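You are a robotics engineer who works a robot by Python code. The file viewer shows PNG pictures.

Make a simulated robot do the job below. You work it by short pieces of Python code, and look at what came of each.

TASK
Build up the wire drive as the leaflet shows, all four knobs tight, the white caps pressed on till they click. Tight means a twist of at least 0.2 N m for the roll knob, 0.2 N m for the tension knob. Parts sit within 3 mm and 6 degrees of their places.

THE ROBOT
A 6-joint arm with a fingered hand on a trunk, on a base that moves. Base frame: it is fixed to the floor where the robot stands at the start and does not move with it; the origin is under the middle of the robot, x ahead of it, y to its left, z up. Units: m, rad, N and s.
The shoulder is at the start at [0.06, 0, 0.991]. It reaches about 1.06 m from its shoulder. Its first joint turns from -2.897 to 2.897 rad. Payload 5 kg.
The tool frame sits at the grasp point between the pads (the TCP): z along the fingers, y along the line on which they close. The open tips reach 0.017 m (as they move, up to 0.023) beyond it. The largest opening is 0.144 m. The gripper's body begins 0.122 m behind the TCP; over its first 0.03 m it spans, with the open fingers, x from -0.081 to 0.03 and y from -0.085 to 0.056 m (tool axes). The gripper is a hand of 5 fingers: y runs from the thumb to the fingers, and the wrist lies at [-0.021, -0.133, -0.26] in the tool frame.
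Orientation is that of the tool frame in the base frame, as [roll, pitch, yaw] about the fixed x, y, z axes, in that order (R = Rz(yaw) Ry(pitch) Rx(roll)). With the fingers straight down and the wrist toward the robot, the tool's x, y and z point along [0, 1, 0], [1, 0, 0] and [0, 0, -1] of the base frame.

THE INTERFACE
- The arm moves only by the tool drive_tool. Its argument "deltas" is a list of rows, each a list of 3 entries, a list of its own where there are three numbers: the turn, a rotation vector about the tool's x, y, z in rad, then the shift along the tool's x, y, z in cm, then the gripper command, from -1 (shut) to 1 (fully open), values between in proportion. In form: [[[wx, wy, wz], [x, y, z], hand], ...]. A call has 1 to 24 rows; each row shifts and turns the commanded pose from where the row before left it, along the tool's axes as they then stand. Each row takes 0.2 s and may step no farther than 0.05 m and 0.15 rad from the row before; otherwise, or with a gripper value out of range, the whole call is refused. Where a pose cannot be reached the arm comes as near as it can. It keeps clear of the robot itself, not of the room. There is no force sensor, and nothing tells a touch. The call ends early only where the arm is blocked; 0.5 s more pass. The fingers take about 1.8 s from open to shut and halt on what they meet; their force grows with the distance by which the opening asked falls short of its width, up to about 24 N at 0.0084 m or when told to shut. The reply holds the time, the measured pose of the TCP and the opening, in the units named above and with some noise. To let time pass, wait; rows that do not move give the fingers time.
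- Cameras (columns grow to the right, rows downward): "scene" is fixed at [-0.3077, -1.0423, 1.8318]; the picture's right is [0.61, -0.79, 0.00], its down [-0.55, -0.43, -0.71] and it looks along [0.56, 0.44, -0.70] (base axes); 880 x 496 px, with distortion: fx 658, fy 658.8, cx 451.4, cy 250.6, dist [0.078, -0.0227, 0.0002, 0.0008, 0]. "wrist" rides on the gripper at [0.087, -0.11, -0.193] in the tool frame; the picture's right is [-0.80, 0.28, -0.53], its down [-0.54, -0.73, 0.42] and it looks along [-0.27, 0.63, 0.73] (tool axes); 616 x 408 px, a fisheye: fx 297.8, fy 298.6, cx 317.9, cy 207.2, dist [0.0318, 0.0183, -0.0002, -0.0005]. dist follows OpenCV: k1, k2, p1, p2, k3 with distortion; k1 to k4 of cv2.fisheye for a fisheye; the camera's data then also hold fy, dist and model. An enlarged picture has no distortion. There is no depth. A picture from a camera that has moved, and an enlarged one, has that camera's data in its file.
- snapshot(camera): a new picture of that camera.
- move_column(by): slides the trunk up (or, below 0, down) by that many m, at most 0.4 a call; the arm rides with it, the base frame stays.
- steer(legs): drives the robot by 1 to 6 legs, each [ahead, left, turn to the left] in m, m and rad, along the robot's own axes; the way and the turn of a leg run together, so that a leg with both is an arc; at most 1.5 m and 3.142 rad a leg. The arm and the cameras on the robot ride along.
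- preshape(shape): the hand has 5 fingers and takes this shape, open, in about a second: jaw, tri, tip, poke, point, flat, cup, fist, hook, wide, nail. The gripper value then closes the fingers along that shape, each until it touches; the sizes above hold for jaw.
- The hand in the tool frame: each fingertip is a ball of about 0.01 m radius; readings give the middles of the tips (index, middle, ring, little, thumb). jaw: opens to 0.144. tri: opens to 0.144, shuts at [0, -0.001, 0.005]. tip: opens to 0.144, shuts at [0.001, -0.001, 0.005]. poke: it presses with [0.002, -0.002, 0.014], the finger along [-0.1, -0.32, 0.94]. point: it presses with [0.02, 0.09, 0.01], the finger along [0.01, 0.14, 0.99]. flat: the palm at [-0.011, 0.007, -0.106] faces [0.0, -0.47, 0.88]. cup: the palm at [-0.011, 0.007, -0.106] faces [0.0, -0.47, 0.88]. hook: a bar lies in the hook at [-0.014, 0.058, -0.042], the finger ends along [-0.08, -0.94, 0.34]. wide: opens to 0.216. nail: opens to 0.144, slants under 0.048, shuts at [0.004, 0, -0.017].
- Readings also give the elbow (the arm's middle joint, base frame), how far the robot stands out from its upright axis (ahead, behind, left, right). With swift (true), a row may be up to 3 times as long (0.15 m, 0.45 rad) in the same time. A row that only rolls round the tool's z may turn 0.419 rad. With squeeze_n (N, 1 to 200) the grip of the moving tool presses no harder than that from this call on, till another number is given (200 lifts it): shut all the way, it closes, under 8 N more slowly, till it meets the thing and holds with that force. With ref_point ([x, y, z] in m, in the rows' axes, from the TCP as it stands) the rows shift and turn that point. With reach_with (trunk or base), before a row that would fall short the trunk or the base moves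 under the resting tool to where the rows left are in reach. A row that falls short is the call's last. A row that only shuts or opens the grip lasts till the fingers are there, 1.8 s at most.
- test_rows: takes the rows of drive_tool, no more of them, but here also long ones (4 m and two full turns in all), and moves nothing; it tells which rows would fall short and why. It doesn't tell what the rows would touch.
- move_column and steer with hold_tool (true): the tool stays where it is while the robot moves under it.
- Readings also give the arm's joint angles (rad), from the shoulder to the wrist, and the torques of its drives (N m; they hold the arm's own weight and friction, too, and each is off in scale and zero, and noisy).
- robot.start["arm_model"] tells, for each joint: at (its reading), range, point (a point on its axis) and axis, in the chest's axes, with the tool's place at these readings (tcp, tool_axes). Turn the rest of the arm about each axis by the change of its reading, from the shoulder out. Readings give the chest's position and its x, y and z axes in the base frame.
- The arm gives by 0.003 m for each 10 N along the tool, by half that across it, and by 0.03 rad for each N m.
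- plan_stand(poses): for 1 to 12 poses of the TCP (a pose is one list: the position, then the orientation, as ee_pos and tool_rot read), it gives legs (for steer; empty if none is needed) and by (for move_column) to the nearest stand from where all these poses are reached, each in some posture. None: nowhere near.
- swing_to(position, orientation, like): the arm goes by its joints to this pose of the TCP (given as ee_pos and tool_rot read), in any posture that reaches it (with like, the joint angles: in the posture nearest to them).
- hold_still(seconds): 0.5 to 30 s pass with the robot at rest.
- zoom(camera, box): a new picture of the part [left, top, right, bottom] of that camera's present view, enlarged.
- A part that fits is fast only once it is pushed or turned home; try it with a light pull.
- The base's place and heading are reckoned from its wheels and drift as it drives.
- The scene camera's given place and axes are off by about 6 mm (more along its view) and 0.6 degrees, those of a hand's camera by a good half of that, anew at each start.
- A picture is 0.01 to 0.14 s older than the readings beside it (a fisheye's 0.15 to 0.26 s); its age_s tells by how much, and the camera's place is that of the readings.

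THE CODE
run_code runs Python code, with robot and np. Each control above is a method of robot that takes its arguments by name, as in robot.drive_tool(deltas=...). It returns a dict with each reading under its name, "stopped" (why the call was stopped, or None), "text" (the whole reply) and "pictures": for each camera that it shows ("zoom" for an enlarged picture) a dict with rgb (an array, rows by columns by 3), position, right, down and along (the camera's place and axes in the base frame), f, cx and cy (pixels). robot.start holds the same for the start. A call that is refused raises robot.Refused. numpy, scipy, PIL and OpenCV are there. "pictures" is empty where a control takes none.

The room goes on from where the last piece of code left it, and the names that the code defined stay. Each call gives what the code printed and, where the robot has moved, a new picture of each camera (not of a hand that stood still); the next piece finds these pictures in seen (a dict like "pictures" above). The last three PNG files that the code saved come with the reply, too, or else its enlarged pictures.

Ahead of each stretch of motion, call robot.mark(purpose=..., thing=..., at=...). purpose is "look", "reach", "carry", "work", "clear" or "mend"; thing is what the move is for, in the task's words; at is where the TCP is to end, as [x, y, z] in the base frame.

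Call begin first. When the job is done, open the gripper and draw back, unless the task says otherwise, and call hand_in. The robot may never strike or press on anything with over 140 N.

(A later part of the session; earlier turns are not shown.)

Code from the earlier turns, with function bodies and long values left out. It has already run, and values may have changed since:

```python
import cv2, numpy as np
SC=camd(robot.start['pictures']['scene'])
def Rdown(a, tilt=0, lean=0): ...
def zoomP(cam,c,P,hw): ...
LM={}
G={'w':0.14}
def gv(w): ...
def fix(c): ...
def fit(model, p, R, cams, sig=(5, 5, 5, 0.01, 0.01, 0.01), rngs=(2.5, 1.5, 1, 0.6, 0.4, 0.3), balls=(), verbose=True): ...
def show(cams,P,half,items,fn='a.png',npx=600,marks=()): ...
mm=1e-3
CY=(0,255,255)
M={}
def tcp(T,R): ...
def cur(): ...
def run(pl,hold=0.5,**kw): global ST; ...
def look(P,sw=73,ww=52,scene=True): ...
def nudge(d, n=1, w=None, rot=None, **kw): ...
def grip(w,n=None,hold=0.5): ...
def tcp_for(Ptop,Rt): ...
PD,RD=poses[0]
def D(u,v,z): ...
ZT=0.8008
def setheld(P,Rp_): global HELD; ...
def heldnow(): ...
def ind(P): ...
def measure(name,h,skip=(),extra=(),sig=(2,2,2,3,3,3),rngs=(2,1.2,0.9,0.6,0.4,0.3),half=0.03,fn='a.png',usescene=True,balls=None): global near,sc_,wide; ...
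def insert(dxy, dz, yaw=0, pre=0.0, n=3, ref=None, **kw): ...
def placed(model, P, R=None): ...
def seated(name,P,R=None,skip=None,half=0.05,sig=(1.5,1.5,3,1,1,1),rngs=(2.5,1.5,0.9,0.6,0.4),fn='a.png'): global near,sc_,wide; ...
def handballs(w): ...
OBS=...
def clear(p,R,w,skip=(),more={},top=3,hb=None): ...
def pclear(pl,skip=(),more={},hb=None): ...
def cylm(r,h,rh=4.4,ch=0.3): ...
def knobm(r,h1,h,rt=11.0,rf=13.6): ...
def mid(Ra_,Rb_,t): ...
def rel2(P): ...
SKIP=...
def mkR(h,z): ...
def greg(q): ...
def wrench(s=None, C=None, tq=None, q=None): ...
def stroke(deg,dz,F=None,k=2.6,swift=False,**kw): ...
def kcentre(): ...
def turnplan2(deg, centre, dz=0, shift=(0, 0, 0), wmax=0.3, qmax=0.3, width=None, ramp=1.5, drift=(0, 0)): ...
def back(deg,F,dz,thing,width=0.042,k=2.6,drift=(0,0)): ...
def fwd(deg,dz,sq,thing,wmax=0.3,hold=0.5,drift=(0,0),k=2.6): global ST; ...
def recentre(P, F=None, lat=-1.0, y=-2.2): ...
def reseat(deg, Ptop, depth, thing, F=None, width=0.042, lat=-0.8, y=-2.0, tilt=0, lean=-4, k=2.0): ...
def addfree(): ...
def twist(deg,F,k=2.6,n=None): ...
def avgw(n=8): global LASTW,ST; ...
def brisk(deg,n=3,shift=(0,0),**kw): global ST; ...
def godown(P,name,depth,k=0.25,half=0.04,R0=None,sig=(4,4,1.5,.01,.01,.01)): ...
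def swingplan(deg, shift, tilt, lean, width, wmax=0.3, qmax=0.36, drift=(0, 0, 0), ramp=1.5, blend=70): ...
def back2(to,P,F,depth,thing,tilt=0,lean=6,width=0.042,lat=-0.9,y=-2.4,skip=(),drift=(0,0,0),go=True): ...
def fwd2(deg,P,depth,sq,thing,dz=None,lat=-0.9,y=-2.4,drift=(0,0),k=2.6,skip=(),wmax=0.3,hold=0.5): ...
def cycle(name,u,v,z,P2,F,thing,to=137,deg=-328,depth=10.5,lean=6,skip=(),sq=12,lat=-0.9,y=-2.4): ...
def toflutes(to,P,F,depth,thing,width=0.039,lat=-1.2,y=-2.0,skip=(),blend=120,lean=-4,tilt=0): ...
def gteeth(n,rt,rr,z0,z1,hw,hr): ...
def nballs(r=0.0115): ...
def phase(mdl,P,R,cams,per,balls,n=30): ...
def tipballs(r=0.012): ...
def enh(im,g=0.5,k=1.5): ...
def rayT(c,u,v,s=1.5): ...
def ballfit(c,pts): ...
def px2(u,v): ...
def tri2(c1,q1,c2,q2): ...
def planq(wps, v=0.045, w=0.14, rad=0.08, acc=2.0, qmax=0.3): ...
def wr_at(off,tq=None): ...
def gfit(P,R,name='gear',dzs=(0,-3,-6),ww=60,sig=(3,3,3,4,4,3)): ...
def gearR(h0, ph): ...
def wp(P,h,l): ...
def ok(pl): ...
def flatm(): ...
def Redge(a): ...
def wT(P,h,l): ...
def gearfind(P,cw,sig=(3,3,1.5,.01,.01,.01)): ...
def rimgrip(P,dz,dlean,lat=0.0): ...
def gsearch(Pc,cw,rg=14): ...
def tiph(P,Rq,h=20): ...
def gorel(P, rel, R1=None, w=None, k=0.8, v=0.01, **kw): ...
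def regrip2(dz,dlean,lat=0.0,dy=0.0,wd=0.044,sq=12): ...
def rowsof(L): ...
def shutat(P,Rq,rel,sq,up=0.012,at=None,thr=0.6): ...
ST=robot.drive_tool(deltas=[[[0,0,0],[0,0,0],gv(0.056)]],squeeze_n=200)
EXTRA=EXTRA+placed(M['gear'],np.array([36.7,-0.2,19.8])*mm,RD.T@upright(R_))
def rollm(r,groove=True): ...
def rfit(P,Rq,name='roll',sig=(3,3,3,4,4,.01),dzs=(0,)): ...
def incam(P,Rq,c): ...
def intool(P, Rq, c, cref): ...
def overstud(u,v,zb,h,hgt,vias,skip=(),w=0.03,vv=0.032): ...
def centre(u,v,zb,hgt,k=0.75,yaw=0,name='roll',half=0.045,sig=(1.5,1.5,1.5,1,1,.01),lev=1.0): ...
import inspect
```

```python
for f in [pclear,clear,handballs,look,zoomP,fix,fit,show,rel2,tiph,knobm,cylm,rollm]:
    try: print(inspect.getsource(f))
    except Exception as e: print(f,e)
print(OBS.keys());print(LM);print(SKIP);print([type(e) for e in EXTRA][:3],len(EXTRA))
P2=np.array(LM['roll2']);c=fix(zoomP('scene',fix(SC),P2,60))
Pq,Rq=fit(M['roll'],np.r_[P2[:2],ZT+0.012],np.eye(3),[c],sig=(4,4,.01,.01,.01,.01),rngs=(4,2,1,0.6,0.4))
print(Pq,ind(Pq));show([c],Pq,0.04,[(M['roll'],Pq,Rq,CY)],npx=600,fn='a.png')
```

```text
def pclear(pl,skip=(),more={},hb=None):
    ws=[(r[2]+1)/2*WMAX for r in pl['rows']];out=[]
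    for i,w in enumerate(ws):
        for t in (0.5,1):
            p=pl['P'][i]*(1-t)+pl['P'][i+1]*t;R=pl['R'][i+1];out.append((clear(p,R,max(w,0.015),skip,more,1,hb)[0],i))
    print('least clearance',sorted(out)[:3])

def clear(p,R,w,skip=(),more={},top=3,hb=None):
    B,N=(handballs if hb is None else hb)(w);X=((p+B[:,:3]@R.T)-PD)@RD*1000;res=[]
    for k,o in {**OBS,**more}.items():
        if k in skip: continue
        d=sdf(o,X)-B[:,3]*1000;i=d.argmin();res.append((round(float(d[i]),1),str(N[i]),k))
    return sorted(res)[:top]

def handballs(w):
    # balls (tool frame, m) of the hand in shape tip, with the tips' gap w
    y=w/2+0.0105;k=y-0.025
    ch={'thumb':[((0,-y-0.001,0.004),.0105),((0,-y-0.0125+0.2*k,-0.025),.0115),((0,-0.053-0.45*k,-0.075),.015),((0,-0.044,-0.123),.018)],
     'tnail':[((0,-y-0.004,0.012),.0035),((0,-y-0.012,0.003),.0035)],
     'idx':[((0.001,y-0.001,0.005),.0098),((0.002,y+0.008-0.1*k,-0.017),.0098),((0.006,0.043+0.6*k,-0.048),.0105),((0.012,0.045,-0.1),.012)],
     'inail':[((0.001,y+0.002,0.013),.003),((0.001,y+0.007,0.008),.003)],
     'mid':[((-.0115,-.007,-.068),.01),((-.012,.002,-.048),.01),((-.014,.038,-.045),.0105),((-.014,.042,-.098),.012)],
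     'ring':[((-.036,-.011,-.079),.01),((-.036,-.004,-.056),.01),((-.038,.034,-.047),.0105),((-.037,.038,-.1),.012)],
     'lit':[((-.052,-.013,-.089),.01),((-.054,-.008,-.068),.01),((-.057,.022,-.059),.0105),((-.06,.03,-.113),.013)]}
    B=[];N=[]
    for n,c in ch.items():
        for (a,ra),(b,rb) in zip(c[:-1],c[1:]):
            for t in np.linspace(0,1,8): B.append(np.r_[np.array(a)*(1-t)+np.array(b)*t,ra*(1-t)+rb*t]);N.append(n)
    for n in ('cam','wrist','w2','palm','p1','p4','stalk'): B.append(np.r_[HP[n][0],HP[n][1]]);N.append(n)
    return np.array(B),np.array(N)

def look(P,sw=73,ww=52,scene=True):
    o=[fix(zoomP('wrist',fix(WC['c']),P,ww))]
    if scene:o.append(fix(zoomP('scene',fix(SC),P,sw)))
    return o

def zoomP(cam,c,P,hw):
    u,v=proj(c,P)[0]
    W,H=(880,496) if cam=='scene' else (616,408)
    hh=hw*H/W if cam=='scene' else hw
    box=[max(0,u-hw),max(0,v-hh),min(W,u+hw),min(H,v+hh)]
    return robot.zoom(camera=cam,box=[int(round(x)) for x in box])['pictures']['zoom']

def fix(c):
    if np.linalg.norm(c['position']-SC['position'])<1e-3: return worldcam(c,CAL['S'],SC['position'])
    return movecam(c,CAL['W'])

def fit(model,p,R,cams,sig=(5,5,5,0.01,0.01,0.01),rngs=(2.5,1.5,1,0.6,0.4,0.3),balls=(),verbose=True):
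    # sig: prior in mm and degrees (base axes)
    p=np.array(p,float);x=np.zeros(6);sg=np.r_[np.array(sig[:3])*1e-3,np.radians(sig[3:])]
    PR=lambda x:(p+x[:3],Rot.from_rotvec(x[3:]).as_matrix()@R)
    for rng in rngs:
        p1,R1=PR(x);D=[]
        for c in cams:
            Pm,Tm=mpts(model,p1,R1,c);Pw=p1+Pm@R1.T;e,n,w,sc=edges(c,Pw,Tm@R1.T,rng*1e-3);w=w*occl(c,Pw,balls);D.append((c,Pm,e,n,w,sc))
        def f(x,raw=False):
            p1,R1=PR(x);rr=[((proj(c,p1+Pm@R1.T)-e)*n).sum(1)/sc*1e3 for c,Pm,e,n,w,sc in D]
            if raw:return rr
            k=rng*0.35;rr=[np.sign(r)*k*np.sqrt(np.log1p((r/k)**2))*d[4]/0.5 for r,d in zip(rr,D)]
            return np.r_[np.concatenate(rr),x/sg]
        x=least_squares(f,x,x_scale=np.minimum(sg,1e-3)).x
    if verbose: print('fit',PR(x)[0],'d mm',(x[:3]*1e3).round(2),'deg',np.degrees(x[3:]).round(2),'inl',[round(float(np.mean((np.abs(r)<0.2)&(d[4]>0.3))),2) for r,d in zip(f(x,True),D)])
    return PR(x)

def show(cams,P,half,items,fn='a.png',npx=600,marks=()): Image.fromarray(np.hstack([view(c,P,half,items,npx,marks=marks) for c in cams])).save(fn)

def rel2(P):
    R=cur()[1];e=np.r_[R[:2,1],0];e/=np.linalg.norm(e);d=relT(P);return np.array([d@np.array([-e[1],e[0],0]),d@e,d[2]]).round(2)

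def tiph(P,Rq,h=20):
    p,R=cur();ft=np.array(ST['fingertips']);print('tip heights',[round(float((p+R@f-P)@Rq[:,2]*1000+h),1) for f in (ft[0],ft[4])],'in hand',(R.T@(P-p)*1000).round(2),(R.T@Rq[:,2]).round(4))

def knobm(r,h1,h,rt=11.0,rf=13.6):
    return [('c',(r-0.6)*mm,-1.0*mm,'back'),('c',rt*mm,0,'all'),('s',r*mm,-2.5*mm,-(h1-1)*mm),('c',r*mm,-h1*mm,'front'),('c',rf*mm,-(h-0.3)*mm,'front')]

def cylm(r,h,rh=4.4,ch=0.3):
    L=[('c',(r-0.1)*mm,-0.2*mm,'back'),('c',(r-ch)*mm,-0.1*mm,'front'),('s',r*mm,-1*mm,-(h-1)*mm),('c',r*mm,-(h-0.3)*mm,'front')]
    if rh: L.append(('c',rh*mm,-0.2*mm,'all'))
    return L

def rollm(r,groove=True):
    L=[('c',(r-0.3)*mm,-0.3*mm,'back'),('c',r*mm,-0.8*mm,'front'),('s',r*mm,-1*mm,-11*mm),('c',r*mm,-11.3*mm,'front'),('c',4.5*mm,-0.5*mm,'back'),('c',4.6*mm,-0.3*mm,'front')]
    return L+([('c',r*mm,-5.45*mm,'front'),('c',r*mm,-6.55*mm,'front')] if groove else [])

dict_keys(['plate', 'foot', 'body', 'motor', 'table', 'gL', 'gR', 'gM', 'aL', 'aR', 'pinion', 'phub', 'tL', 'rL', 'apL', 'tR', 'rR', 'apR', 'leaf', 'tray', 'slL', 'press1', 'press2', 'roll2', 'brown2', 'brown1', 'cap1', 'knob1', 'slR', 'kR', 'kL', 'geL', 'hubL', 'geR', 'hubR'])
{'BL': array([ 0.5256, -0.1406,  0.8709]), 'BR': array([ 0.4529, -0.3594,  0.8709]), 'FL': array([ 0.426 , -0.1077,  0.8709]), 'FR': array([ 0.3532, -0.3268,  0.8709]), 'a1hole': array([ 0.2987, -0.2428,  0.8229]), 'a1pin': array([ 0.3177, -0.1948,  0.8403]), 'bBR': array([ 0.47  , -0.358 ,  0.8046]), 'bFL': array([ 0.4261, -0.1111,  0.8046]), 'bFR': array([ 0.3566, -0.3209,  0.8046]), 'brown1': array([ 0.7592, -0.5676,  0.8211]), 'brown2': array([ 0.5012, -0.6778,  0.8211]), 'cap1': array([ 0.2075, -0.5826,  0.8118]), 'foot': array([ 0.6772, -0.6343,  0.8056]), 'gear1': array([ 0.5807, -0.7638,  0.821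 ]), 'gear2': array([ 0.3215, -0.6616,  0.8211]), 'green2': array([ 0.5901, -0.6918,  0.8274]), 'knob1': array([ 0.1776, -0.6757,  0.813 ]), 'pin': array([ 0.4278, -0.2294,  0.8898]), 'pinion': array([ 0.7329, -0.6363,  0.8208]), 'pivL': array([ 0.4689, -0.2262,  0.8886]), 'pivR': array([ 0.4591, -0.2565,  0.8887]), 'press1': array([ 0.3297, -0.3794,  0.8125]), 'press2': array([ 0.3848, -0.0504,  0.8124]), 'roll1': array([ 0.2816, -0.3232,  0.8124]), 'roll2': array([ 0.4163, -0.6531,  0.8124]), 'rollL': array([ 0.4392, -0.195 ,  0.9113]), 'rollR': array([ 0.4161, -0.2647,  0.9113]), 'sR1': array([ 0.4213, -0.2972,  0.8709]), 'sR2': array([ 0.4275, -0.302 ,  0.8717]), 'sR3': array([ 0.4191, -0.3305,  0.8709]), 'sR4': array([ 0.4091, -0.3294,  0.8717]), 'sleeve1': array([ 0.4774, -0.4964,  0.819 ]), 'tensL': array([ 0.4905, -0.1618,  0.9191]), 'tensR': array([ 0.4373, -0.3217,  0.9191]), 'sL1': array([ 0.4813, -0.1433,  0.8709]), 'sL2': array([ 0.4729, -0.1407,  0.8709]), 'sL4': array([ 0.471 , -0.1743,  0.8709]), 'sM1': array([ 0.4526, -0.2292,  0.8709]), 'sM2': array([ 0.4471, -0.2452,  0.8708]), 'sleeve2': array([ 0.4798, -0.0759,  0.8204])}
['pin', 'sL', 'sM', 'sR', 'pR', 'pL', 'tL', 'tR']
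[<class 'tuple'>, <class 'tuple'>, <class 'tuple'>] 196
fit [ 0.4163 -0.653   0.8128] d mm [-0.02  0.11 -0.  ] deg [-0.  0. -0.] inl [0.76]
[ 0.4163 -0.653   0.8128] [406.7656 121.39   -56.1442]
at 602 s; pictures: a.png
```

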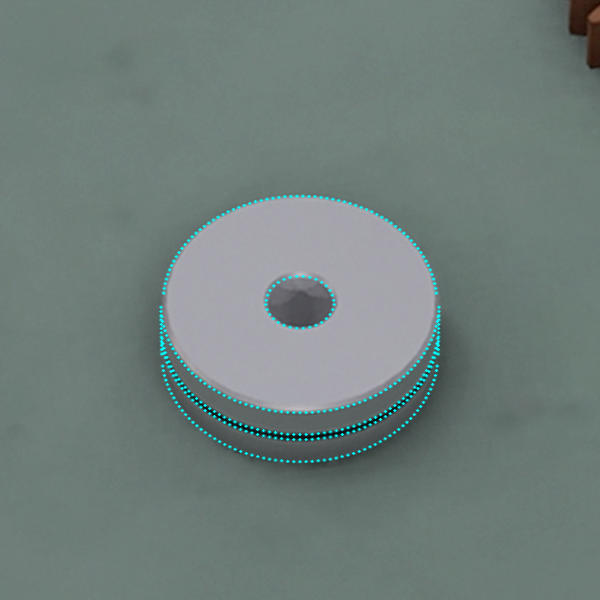

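```python
robot.mark(purpose='clear',thing='right silver roll',at=list(map(float,cur()[0]+[0,0,0.04])))
grip(0.041,200,hold=0)
Ps,Rs=seated('roll',D(36.58,0,31.8))
print(OBS['hubR'],OBS['roll2'],OBS['kR'])
P2=Pq.copy();p,R=cur()
def toR(h,l):
    R1=Rdown(h,0,l)
    return [(p+RD@np.array([-2,-2,36])*mm,R,None),(tcp(D(110,10,118),mid(R,R1,.25)),mid(R,R1,.25),0.044),(tcp(D(215,60,85),mid(R,R1,.5)),mid(R,R1,.5),0.048),(tcp(D(350,100,25),mid(R,R1,.85)),mid(R,R1,.85),None),(tcp(P2+[0,0,0.04],R1),R1,None),(tcp(P2+[0,0,0.017],R1),R1,None)]
for h,l in [(-47,0),(-56,0),(-66,0),(-66,2)]:
    pl=planq(toR(h,l),v=0.04,rad=0.03);print(h,l,len(pl['rows']));ok(pl);pclear(pl,skip=['roll2','rR'],hb=lambda w_:handballs(w_))
```

```text
t 603.5 p [ 0.4165 -0.268   0.908 ] hd -47.1 zaxis [ 0.0125 -0.0125 -0.9998] w 0.0448 idx [0.0006 0.0308 0.0061] thumb [-0.0005 -0.0329  0.0043] stopped None
 err mm [-2.9  0.4  2.7] rot [ 0.0071  0.0049 -0.0004] ee-cam [ 0.2 -1.  -1.4] tq [-0.06, -17.65, -0.26, -14.43, -2.13, -0.23, -0.04]
reg shift mm [ 3.25 -1.17 -3.29] deg [-0.44 -0.24  0.04] scores [1984, 1952, 1950, 1948, 1943]
fit [ 0.4171 -0.2639  0.9017] d mm [ 0.08 -0.21 -0.13] deg [-0.04  0.62  0.  ] inl [0.62, 0.65]
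top at [36.76  0.14 31.67] axis [-0.004  0.01   1.   ]
('c', 36.58, 0, 12, 0, 20) ('c', np.float64(406.86460343204516), np.float64(121.44630135173945), 18.5, np.float64(-69.31858122734936), np.float64(-57.318581227349355)) ('c', 84.24, 38.17, 14, 39, 65.8)
-47 0 15
rows 15 ikerr 0.0000 maxdq 0.10 sv 0.038 q4 2.10..2.23 q [ 0.51  0.11  0.    2.19 -0.8   0.33  0.87] leaf ('tip', np.float64(0.092))
every row is in reach
least clearance [((2.1, 'inail', 'kR'), 2), ((2.4, 'idx', 'gR'), 0), ((2.4, 'idx', 'kR'), 1)]
-56 0 15
rows 15 ikerr 0.0000 maxdq 0.10 sv 0.052 q4 2.10..2.20 q [ 0.46  0.12  0.    2.18 -0.99  0.46  1.15] leaf ('tip', np.float64(0.093))
every row is in reach
least clearance [((2.1, 'inail', 'kR'), 2), ((2.4, 'idx', 'gR'), 0), ((2.4, 'idx', 'kR'), 1)]
-66 0 15
rows 15 ikerr 0.0000 maxdq 0.09 sv 0.069 q4 2.09..2.18 q [ 0.41  0.15  0.    2.14 -1.08  0.62  1.33] leaf ('tip', np.float64(0.094))
every row is in reach
least clearance [((2.1, 'inail', 'kR'), 2), ((2.4, 'idx', 'gR'), 0), ((2.4, 'idx', 'kR'), 1)]
-66 2 15
rows 15 ikerr 0.0000 maxdq 0.09 sv 0.071 q4 2.09..2.16 q [ 0.42  0.16  0.    2.12 -0.99  0.63  1.23] leaf ('tip', np.float64(0.093))
every row is in reach
least clearance [((2.0, 'inail', 'kR'), 2), ((2.4, 'idx', 'gR'), 0), ((2.4, 'idx', 'kR'), 1)]
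at 604 s; pictures: scene, wrist, a.png
```

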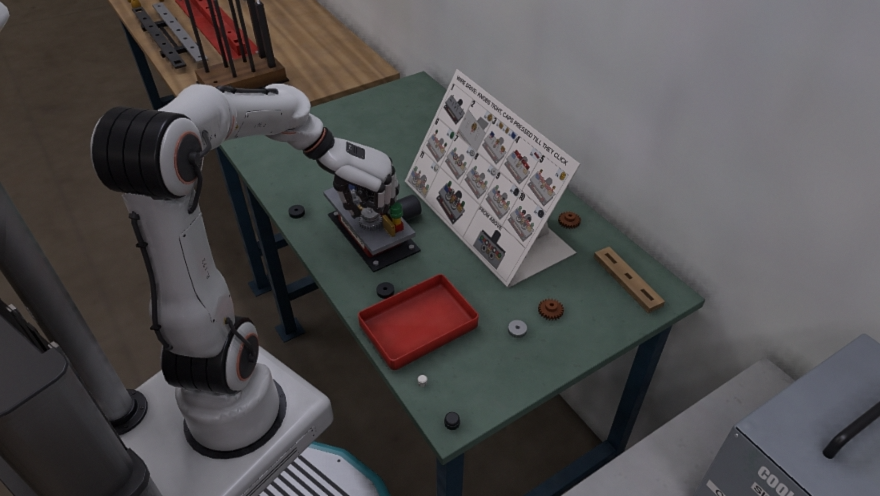

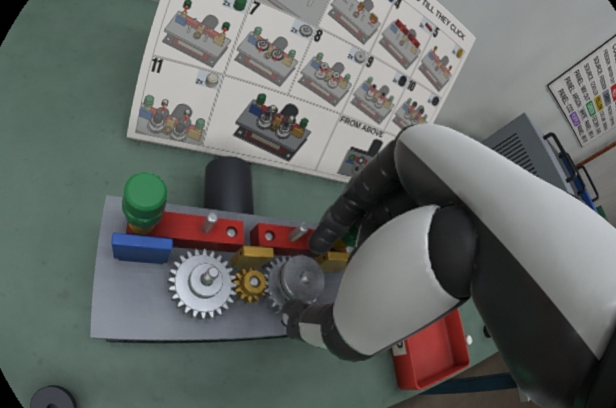

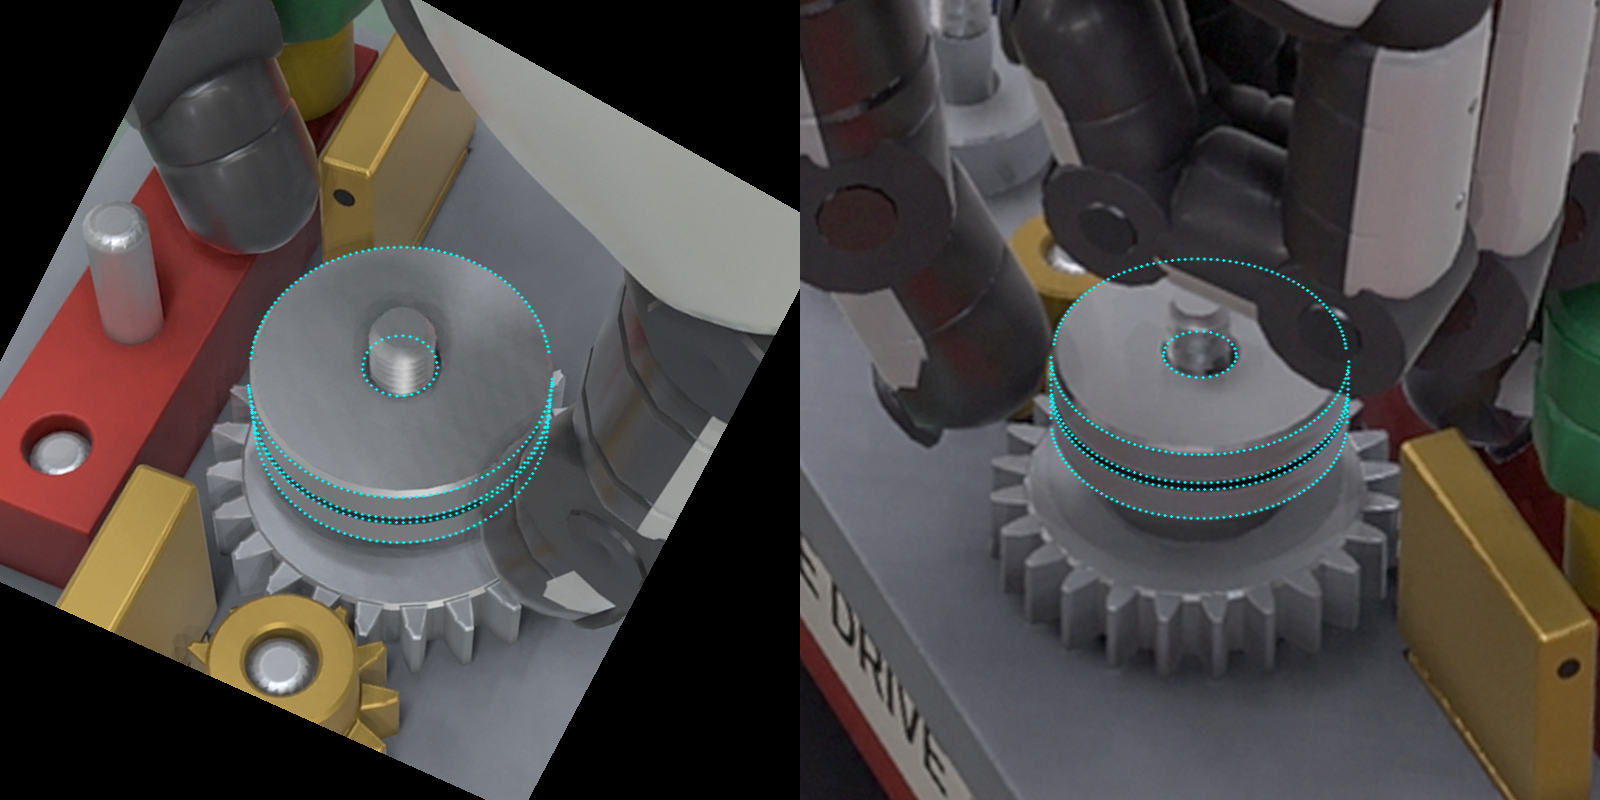

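```python
EXTRA=EXTRA+placed(M['roll'],np.array([36.58,0,31.8])*mm);OBS['roR']=('c',36.58,0,18.55,19.8,31.8)
R1=Rdown(-60,0,0)
wps=toR(-60,0);wps[0]=(p+RD@np.array([-4,-4,55])*mm,R,None)
pl=planq(wps,v=0.04,rad=0.02);pclear(pl,skip=['roll2','rR','roR'],hb=lambda w_:handballs(w_))
if ok(pl):
    robot.mark(purpose='reach',thing='left silver roll',at=list(map(float,tcp(P2,R1))));run(pl)
    Pr,Rr,c2=rfit(P2,np.eye(3),sig=(4,4,4,.01,.01,.01),dzs=(-2,0,2));show([c2],Pr,0.05,[(M['roll'],Pr,Rr,CY)],npx=700)
```

```text
least clearance [((2.4, 'idx', 'gR'), 0), ((3.7, 'idx', 'kR'), 0), ((6.3, 'idx', 'kR'), 1)]
rows 15 ikerr 0.0000 maxdq 0.10 sv 0.058 q4 2.07..2.19 q [ 0.44  0.13  0.    2.17 -1.04  0.53  1.23] leaf ('tip', np.float64(0.093))
every row is in reach
t 608.1 p [ 0.4143 -0.6517  0.8356] hd -59.9 zaxis [-0.0044  0.0075 -1.    ] w 0.0489 idx [-0.0002  0.0339  0.0058] thumb [-0.0009 -0.0357  0.0039] stopped None
 err mm [-1.8  2.5  1. ] rot [0.0075 0.0044 0.0013] ee-cam [-2.4  0.  -0.1] tq [-0.02, -21.19, -0.71, -14.17, -1.12, -0.71, 0.02]
[330, 330, 330] [ 0.4169 -0.6519  0.8137] rel [  1.38   2.47 -17.11] axis [-0. -0.  1.]
tip heights [27.8, 30.3] in hand [ 2.09  1.62 21.88] [-0.0001 -0.0087 -1.    ]
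at 608 s; pictures: scene, wrist, a.png
```

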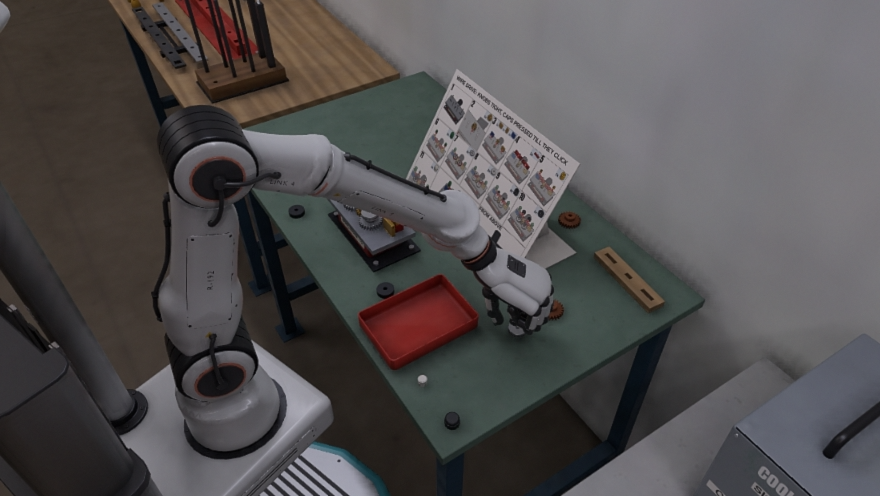

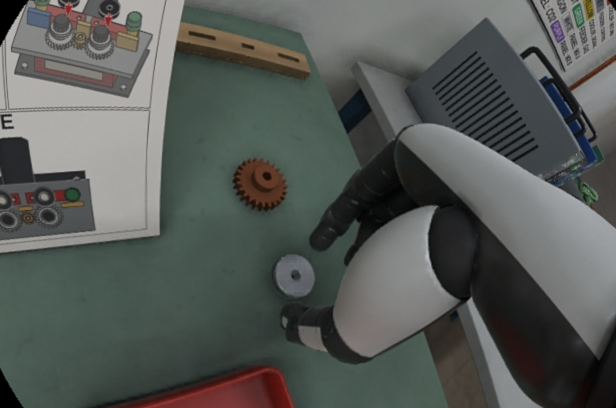

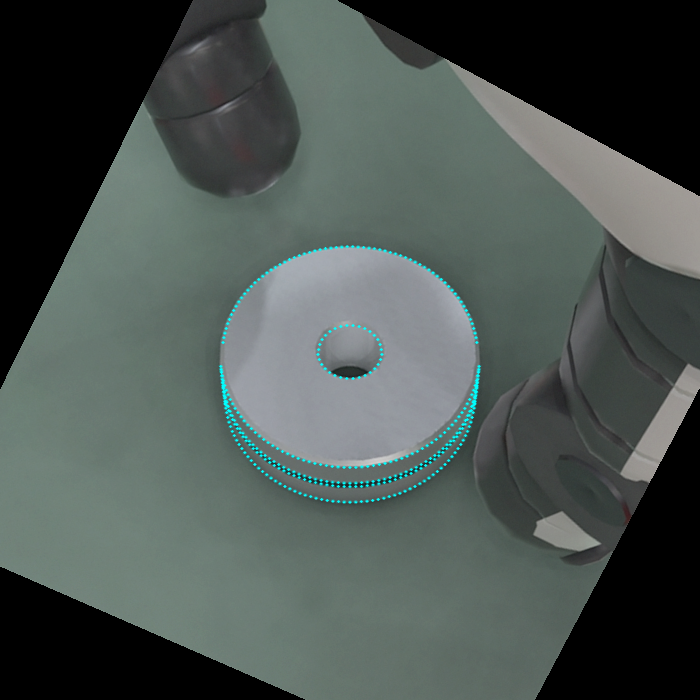

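```python
R1=Rdown(-60,0,-1);print(R1[:,2],cur()[1][:,2])
gorel(Pr,(-0.8,-1.5,1.4),R1,w=0.042)
wrench()
Pr2,Rr2,c2=rfit(Pr,np.eye(3),sig=(2,2,1,.01,.01,.01));show([c2],Pr2,0.05,[(M['roll'],Pr2,Rr2,CY)],npx=700)
```

```text
[ 0.0087 -0.0151 -0.9998] [-0.0044  0.0075 -1.    ]
t 609.8 p [ 0.4164 -0.6531  0.8186] hd -60.3 zaxis [ 0.0147 -0.012  -0.9998] w 0.0422 idx [-0.0004  0.0309  0.0062] thumb [ 0.0008 -0.0322  0.0046] stopped None
 err mm [-0.9  0.3  1.5] rot [ 0.0031 -0.006  -0.0049] ee-cam [-2.  -0.1 -0.5] tq [-0.04, -19.15, -0.42, -11.09, -0.87, -0.09, -0.14]
F uvz [0.3 1.4 4.4] twist -0.02 +- 0.04 res [ 0.2 -0.  -0.1  0.4 -0.1 -0.2]
[257] [ 0.4159 -0.6508  0.8145] rel [ 0.01 -1.4   0.77] axis [ 0. -0.  1.]
tip heights [10.4, 10.9] in hand [ 0.71 -2.39  4.01] [ 0.0068  0.0177 -0.9998]
at 610 s; pictures: scene, wrist, a.png
```

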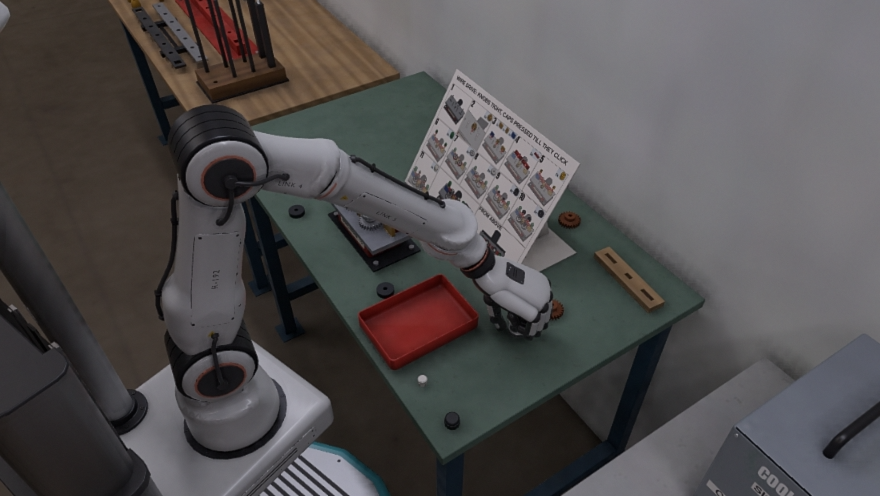

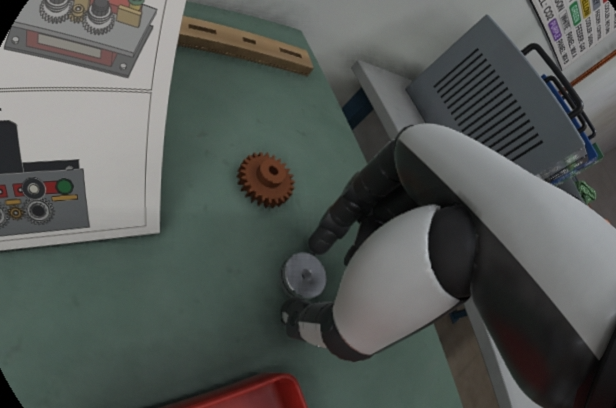

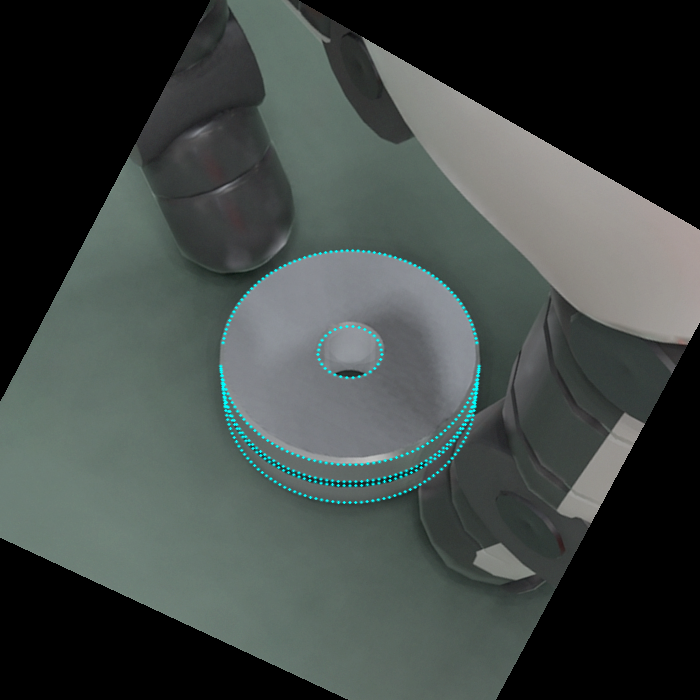

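```python
TH='left silver roll'
setheld(Pr2,Rr2);p,R=cur()
run(dict(rows=[[[0,0,0],[0,0,0],-1]],P=[p],R=[R],w=0),hold=0,squeeze_n=8)
robot.mark(purpose='carry',thing=TH,at=list(map(float,tcp(D(-36.58,0,32),R))));nudge([0,0,0.011],2);wrench()
P_,R_=heldnow();Pr3,Rr3,c2=rfit(P_,R_,sig=(2,2,2,3,3,.01),dzs=(0,-3,-8));show([c2,fix(zoomP('scene',fix(SC),Pr3,73))],Pr3,0.05,[(M['roll'],Pr3,Rr3,CY)],npx=700)
```

```text
t 610.9 p [ 0.416  -0.6523  0.8183] hd -60.3 zaxis [ 0.0138 -0.0099 -0.9999] w 0.0325 idx [0.     0.0229 0.005 ] thumb [ 0.0002 -0.0289  0.0044] stopped None
 err mm [-0.5  0.8 -0.3] rot [ 0.0022  0.0009 -0.    ] ee-cam [-1.2 -0.5 -0.2] tq [0.11, -19.16, -0.44, -12.49, -1.28, -0.27, -0.05]
t 612.4 p [ 0.4145 -0.655   0.8257] hd -60.4 zaxis [ 0.0126 -0.0155 -0.9998] w 0.0208 idx [0.0008 0.0148 0.0038] thumb [ 0.0006 -0.0193  0.0026] stopped None
 err mm [-1.4 -2.7 -3.6] rot [-0.0057  0.0011 -0.0015] ee-cam [-0.5 -0.5  1.3] tq [-0.08, -20.54, -0.61, -12.97, -0.96, -0.39, -0.12]
F uvz [0.5 0.9 1.5] twist -0.05 +- 0.04 res [ 0.8  0.  -0.6  1.4 -0.4 -0.6]
[120, 119, 202] [ 0.4134 -0.6507  0.813 ] rel [ 0.36 -3.34 -7.86] axis [ 0.012  -0.0085  0.9999]
tip heights [21.4, 21.5] in hand [ 1.03 -4.49 12.59] [ 0.0095  0.0331 -0.9994]
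at 612 s; pictures: scene, wrist, a.png
```

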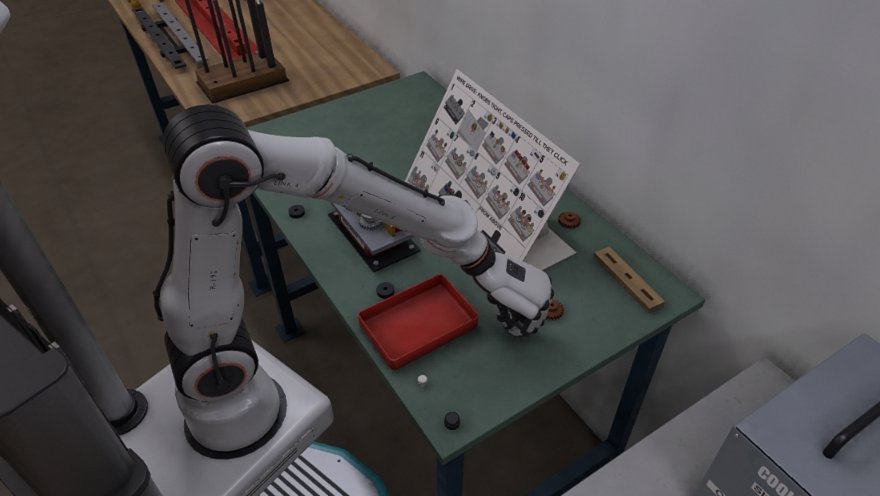

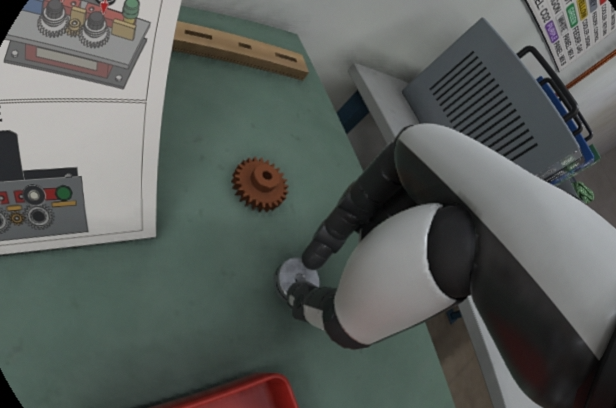

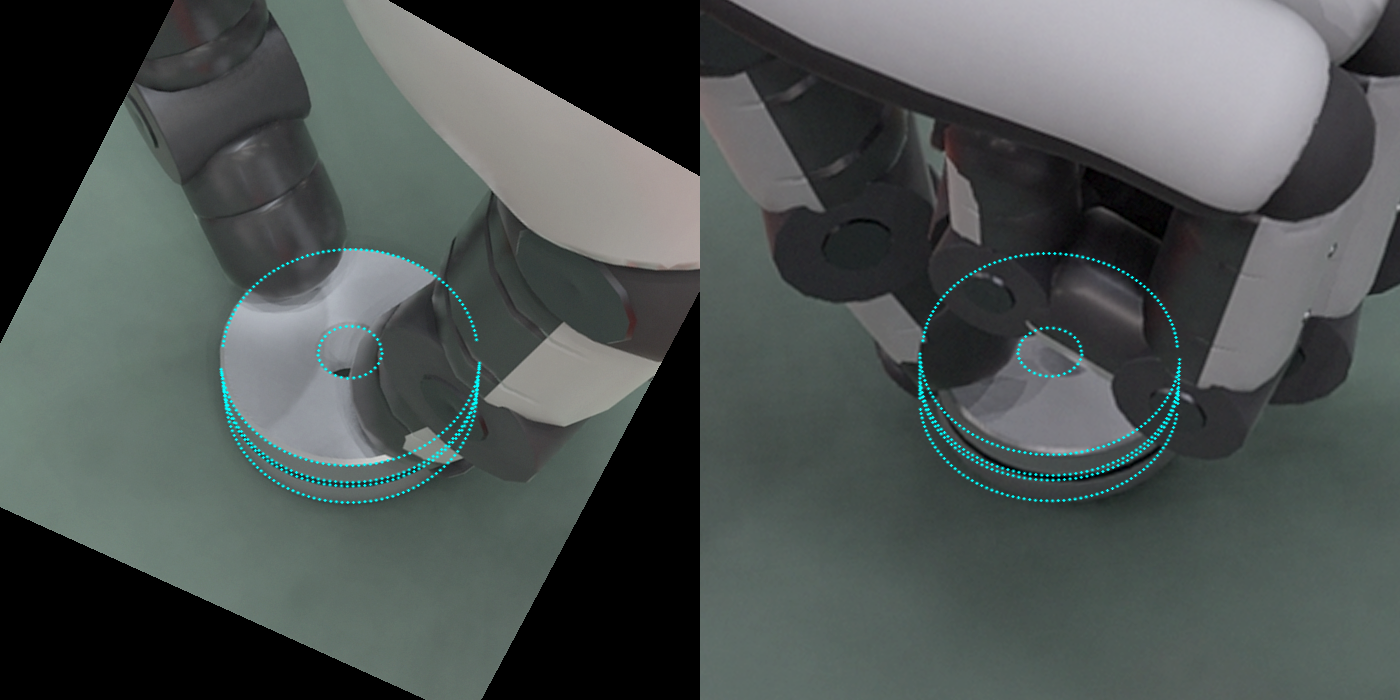

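```python
robot.mark(purpose='mend',thing=TH,at=list(map(float,tcp(Pr3,R1))))
nudge([0,0,0.003],1,w=0.043,hold=0.5,squeeze_n=200)
Pr,Rr,c2=rfit(Pr3,np.eye(3),sig=(3,3,3,.01,.01,.01),dzs=(-1,1));show([c2],Pr,0.05,[(M['roll'],Pr,Rr,CY)],npx=700);wrench()
```

```text
t 613.6 p [ 0.4146 -0.6549  0.8281] hd -60.3 zaxis [ 0.0103 -0.0125 -0.9999] w 0.0463 idx [0.0005 0.032  0.0058] thumb [-0.0001 -0.0334  0.0045] stopped None
 err mm [ 0.   0.  -0.6] rot [0.003  0.0024 0.0014] ee-cam [-1.5 -0.5  1.7] tq [-0.04, -21.23, -0.5, -14.4, -1.25, -0.49, -0.03]
[252, 252] [ 0.4139 -0.6507  0.8131] rel [  0.8   -3.09 -10.22] axis [ 0. -0.  1.]
tip heights [21.7, 22.0] in hand [ 1.48 -4.26 14.97] [ 0.0027  0.016  -0.9999]
F uvz [-0.2 -0.1 -0.3] twist -0.03 +- 0.04 res [-0.2  0.7 -0.6  0.1  0.3 -0.2]
at 614 s; pictures: scene, wrist, a.png
```

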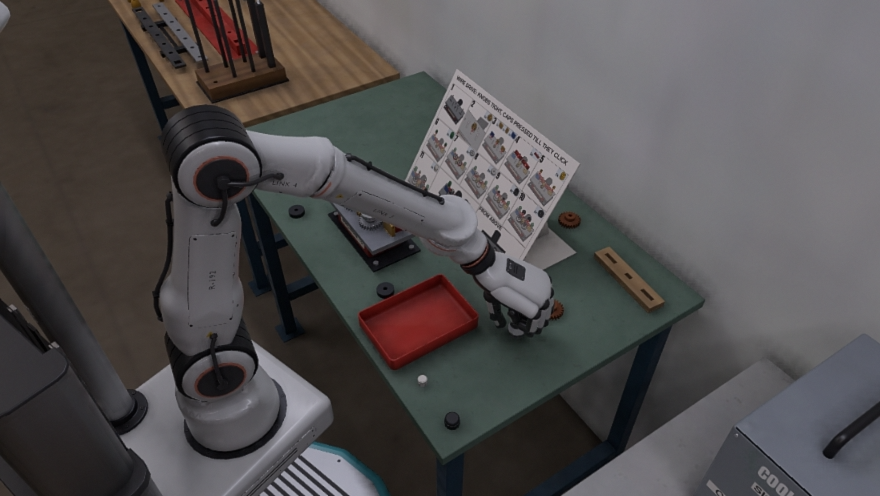

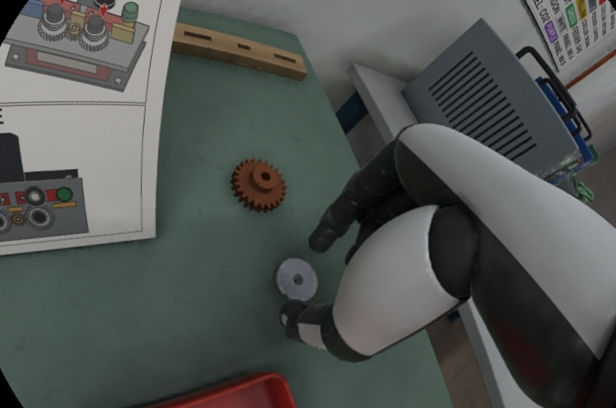

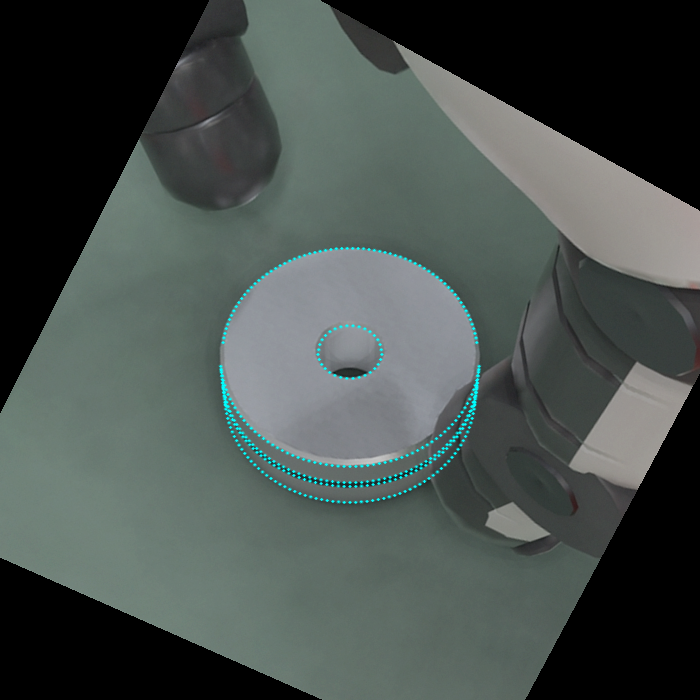

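```python
gorel(Pr,(-0.6,-1.8,2.6),R1,w=0.041,k=0.9)
F,_=wrench()
Pr2,Rr2,c2=rfit(Pr,np.eye(3),sig=(2,2,1,.01,.01,.01));show([c2],Pr2,0.05,[(M['roll'],Pr2,Rr2,CY)],npx=700)
```

```text
t 615.1 p [ 0.4161 -0.6518  0.8176] hd -59.8 zaxis [ 0.0119 -0.0109 -0.9999] w 0.0437 idx [0.0007 0.0328 0.0055] thumb [ 0.0003 -0.032   0.0047] stopped None
 err mm [1.  1.5 2.3] rot [ 0.0041 -0.0032  0.0028] ee-cam [-0.5 -0.3 -0.4] tq [0.19, -18.57, -0.67, -12.21, -1.04, -0.15, -0.15]
F uvz [-0.8 -0.   4.4] twist -0.06 +- 0.04 res [-0.4  1.4 -1.3  0.5  0.6 -0.5]
[243] [ 0.414  -0.6497  0.8133] rel [-1.49 -1.93  0.54] axis [ 0. -0.  1.]
tip heights [11.3, 11.1] in hand [-0.79 -2.92  4.22] [ 0.0048  0.0155 -0.9999]
at 615 s; pictures: scene, wrist, a.png
```

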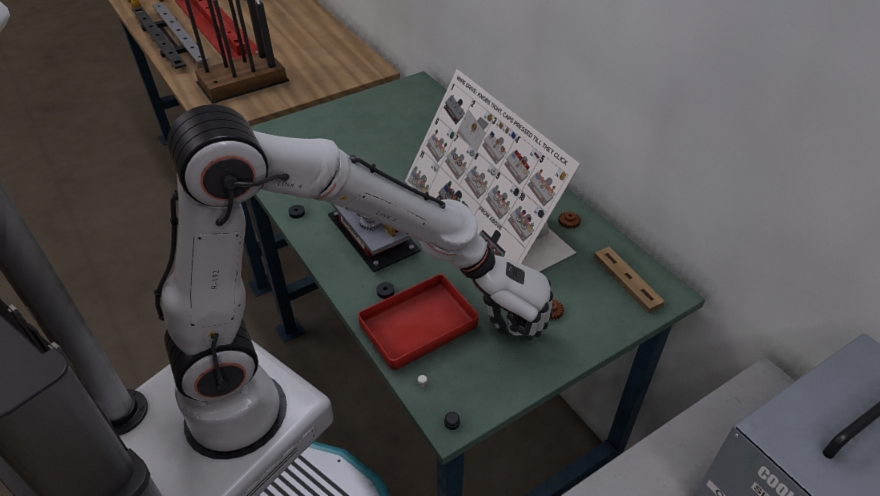

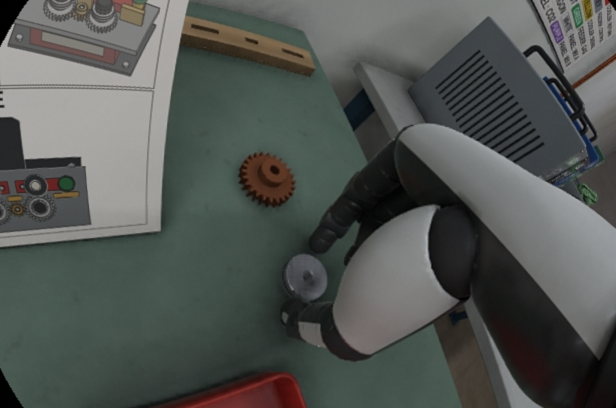

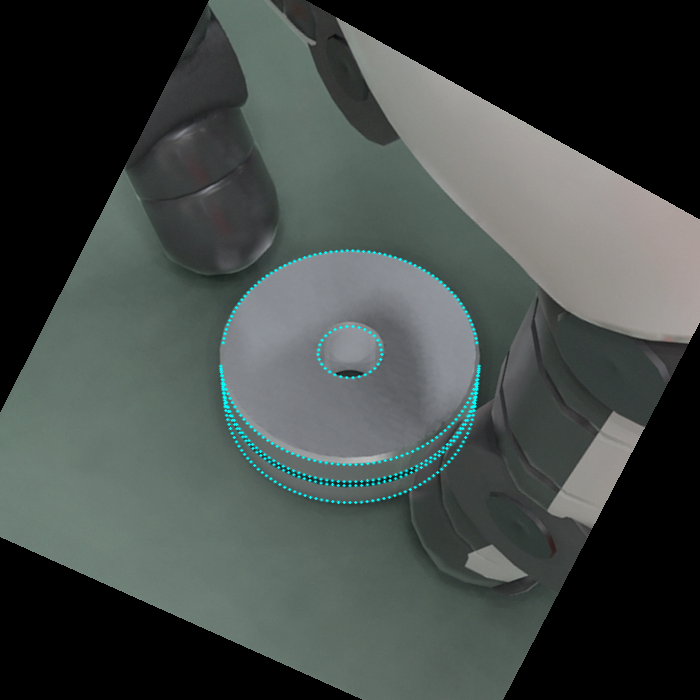

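```python
p,R=cur();e=np.r_[R[:2,1],0];e/=np.linalg.norm(e);la=np.array([-e[1],e[0],0]);d=(la*-0.7+np.array([0,0,-1.8]))*mm
run(dict(rows=[[[0,0,0],(100*R.T@d).tolist(),gv(G['w'])],[[0,0,0],[0,0,0],-1],[[0,0,0],[0,0,0],-1],[[0,0,0],[0,0,0],-1]],P=[p+d],R=[R],w=0),hold=0,squeeze_n=8)
wrench()
Pr3,Rr3,c2=rfit(Pr2,np.eye(3),sig=(2,2,1,1,1,.01));show([c2,fix(zoomP('scene',fix(SC),Pr3,73))],Pr3,0.05,[(M['roll'],Pr3,Rr3,CY)],npx=700)
```

```text
t 617.4 p [ 0.4166 -0.653   0.8173] hd -59.7 zaxis [ 0.0124 -0.0058 -0.9999] w 0.0319 idx [-0.0004  0.0242  0.0046] thumb [ 0.0001 -0.0263  0.0034] stopped None
 err mm [ 1.1 -0.9  1.5] rot [ 0.0052 -0.0004  0.0026] ee-cam [-1.8  0.2  1. ] tq [0.82, -17.58, -0.4, -11.27, -1.19, -0.21, -0.13]
F uvz [-2.4 -2.2  8.5] twist -0.07 +- 0.04 res [-0.3  0.1  0.1 -0.4  0.2  0.2]
[210] [ 0.4149 -0.6505  0.8138] rel [-1.   -2.11  1.29] axis [ 0.0003 -0.0059  1.    ]
tip heights [11.3, 11.7] in hand [-0.29 -3.09  3.48] [ 0.0051  0.0165 -0.9999]
at 617 s; pictures: scene, wrist, a.png
```

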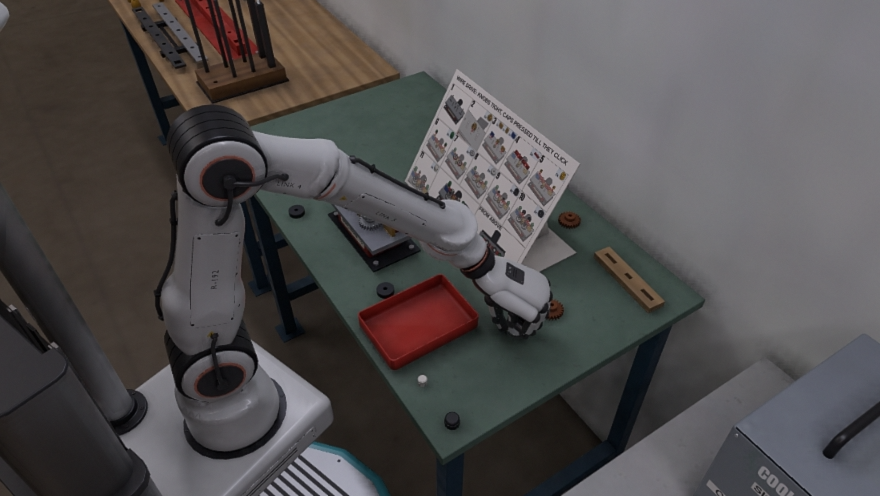

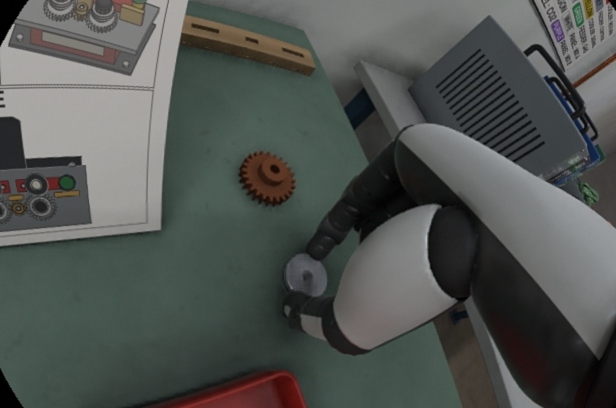

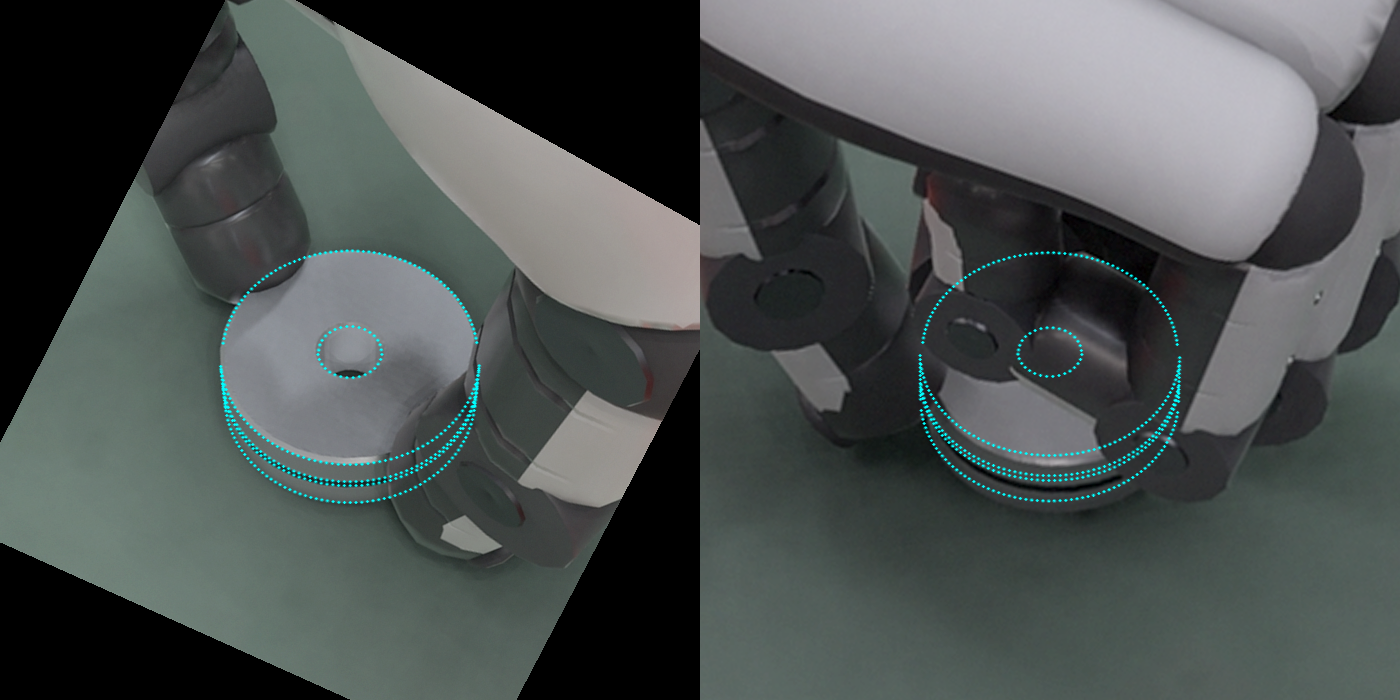

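```python
setheld(Pr3,np.eye(3));p,R=cur()
robot.mark(purpose='carry',thing=TH,at=list(map(float,tcp(D(-36.58,0,32),R))));nudge([0,0,0.0045],3);wrench()
P_,R_=heldnow();Pr4,Rr4,c2=rfit(P_,R_,sig=(2,2,2,3,3,.01),dzs=(0,-2));show([c2,fix(zoomP('scene',fix(SC),Pr4,73))],Pr4,0.05,[(M['roll'],Pr4,Rr4,CY)],npx=700);print(ST['text'])
```

```text
t 618.9 p [ 0.4146 -0.6545  0.8181] hd -59.8 zaxis [ 0.0123 -0.0144 -0.9998] w 0.0319 idx [-0.0003  0.0248  0.0049] thumb [ 0.     -0.0264  0.004 ] stopped None
 err mm [-2.1 -1.5 -3.7] rot [-0.0086  0.     -0.0026] ee-cam [-0.8  0.6  0.3] tq [-0.46, -22.19, -0.53, -13.97, -1.21, -0.37, 0.06]
F uvz [ 0.6  0.4 -1.3] twist 0.03 +- 0.04 res [-0.8  0.2  0.4 -1.3  0.5  0.5]
[218, 216] [ 0.4129 -0.6524  0.8147] rel [-1.07 -1.76  1.46] axis [ 0.003  -0.0107  0.9999]
tip heights [11.2, 10.6] in hand [-0.36 -2.73  3.3 ] [ 0.0006  0.0293 -0.9996]
time_s: 618.9
ee_pos: [0.4138, -0.6539, 0.8184]
tool_rot: [3.124, -0.003, 0.525]
width: 0.0319
shape: tip
fingertips: [[-0.0003, 0.0248, 0.0049], [-0.0121, -0.003, -0.083], [-0.0358, -0.007, -0.0924], [-0.0528, -0.0078, -0.1002], [0.0, -0.0264, 0.004]]
joint angles: [0.431, 0.145, 0.0, 2.199, -1.166, 0.492, 1.386]
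joint torques: [-0.46, -22.19, -0.53, -13.97, -1.21, -0.37, 0.06]
elbow: [0.0362, -0.413, 1.3341]
trunk travel left (down, up): [-0.4, 0.19]
robot x, y, heading: [-0.106, -0.374, 0.004]
stands out: [0.576, 0.319, 0.319, 0.353]
chest position: [-0.107, -0.3757, 0.9917]
chest axes: [[1.0, 0.0027, -0.0007], [-0.0027, 1.0, 0.0002], [0.0007, -0.0002, 1.0]]
at 619 s; pictures: scene, wrist, a.png
```

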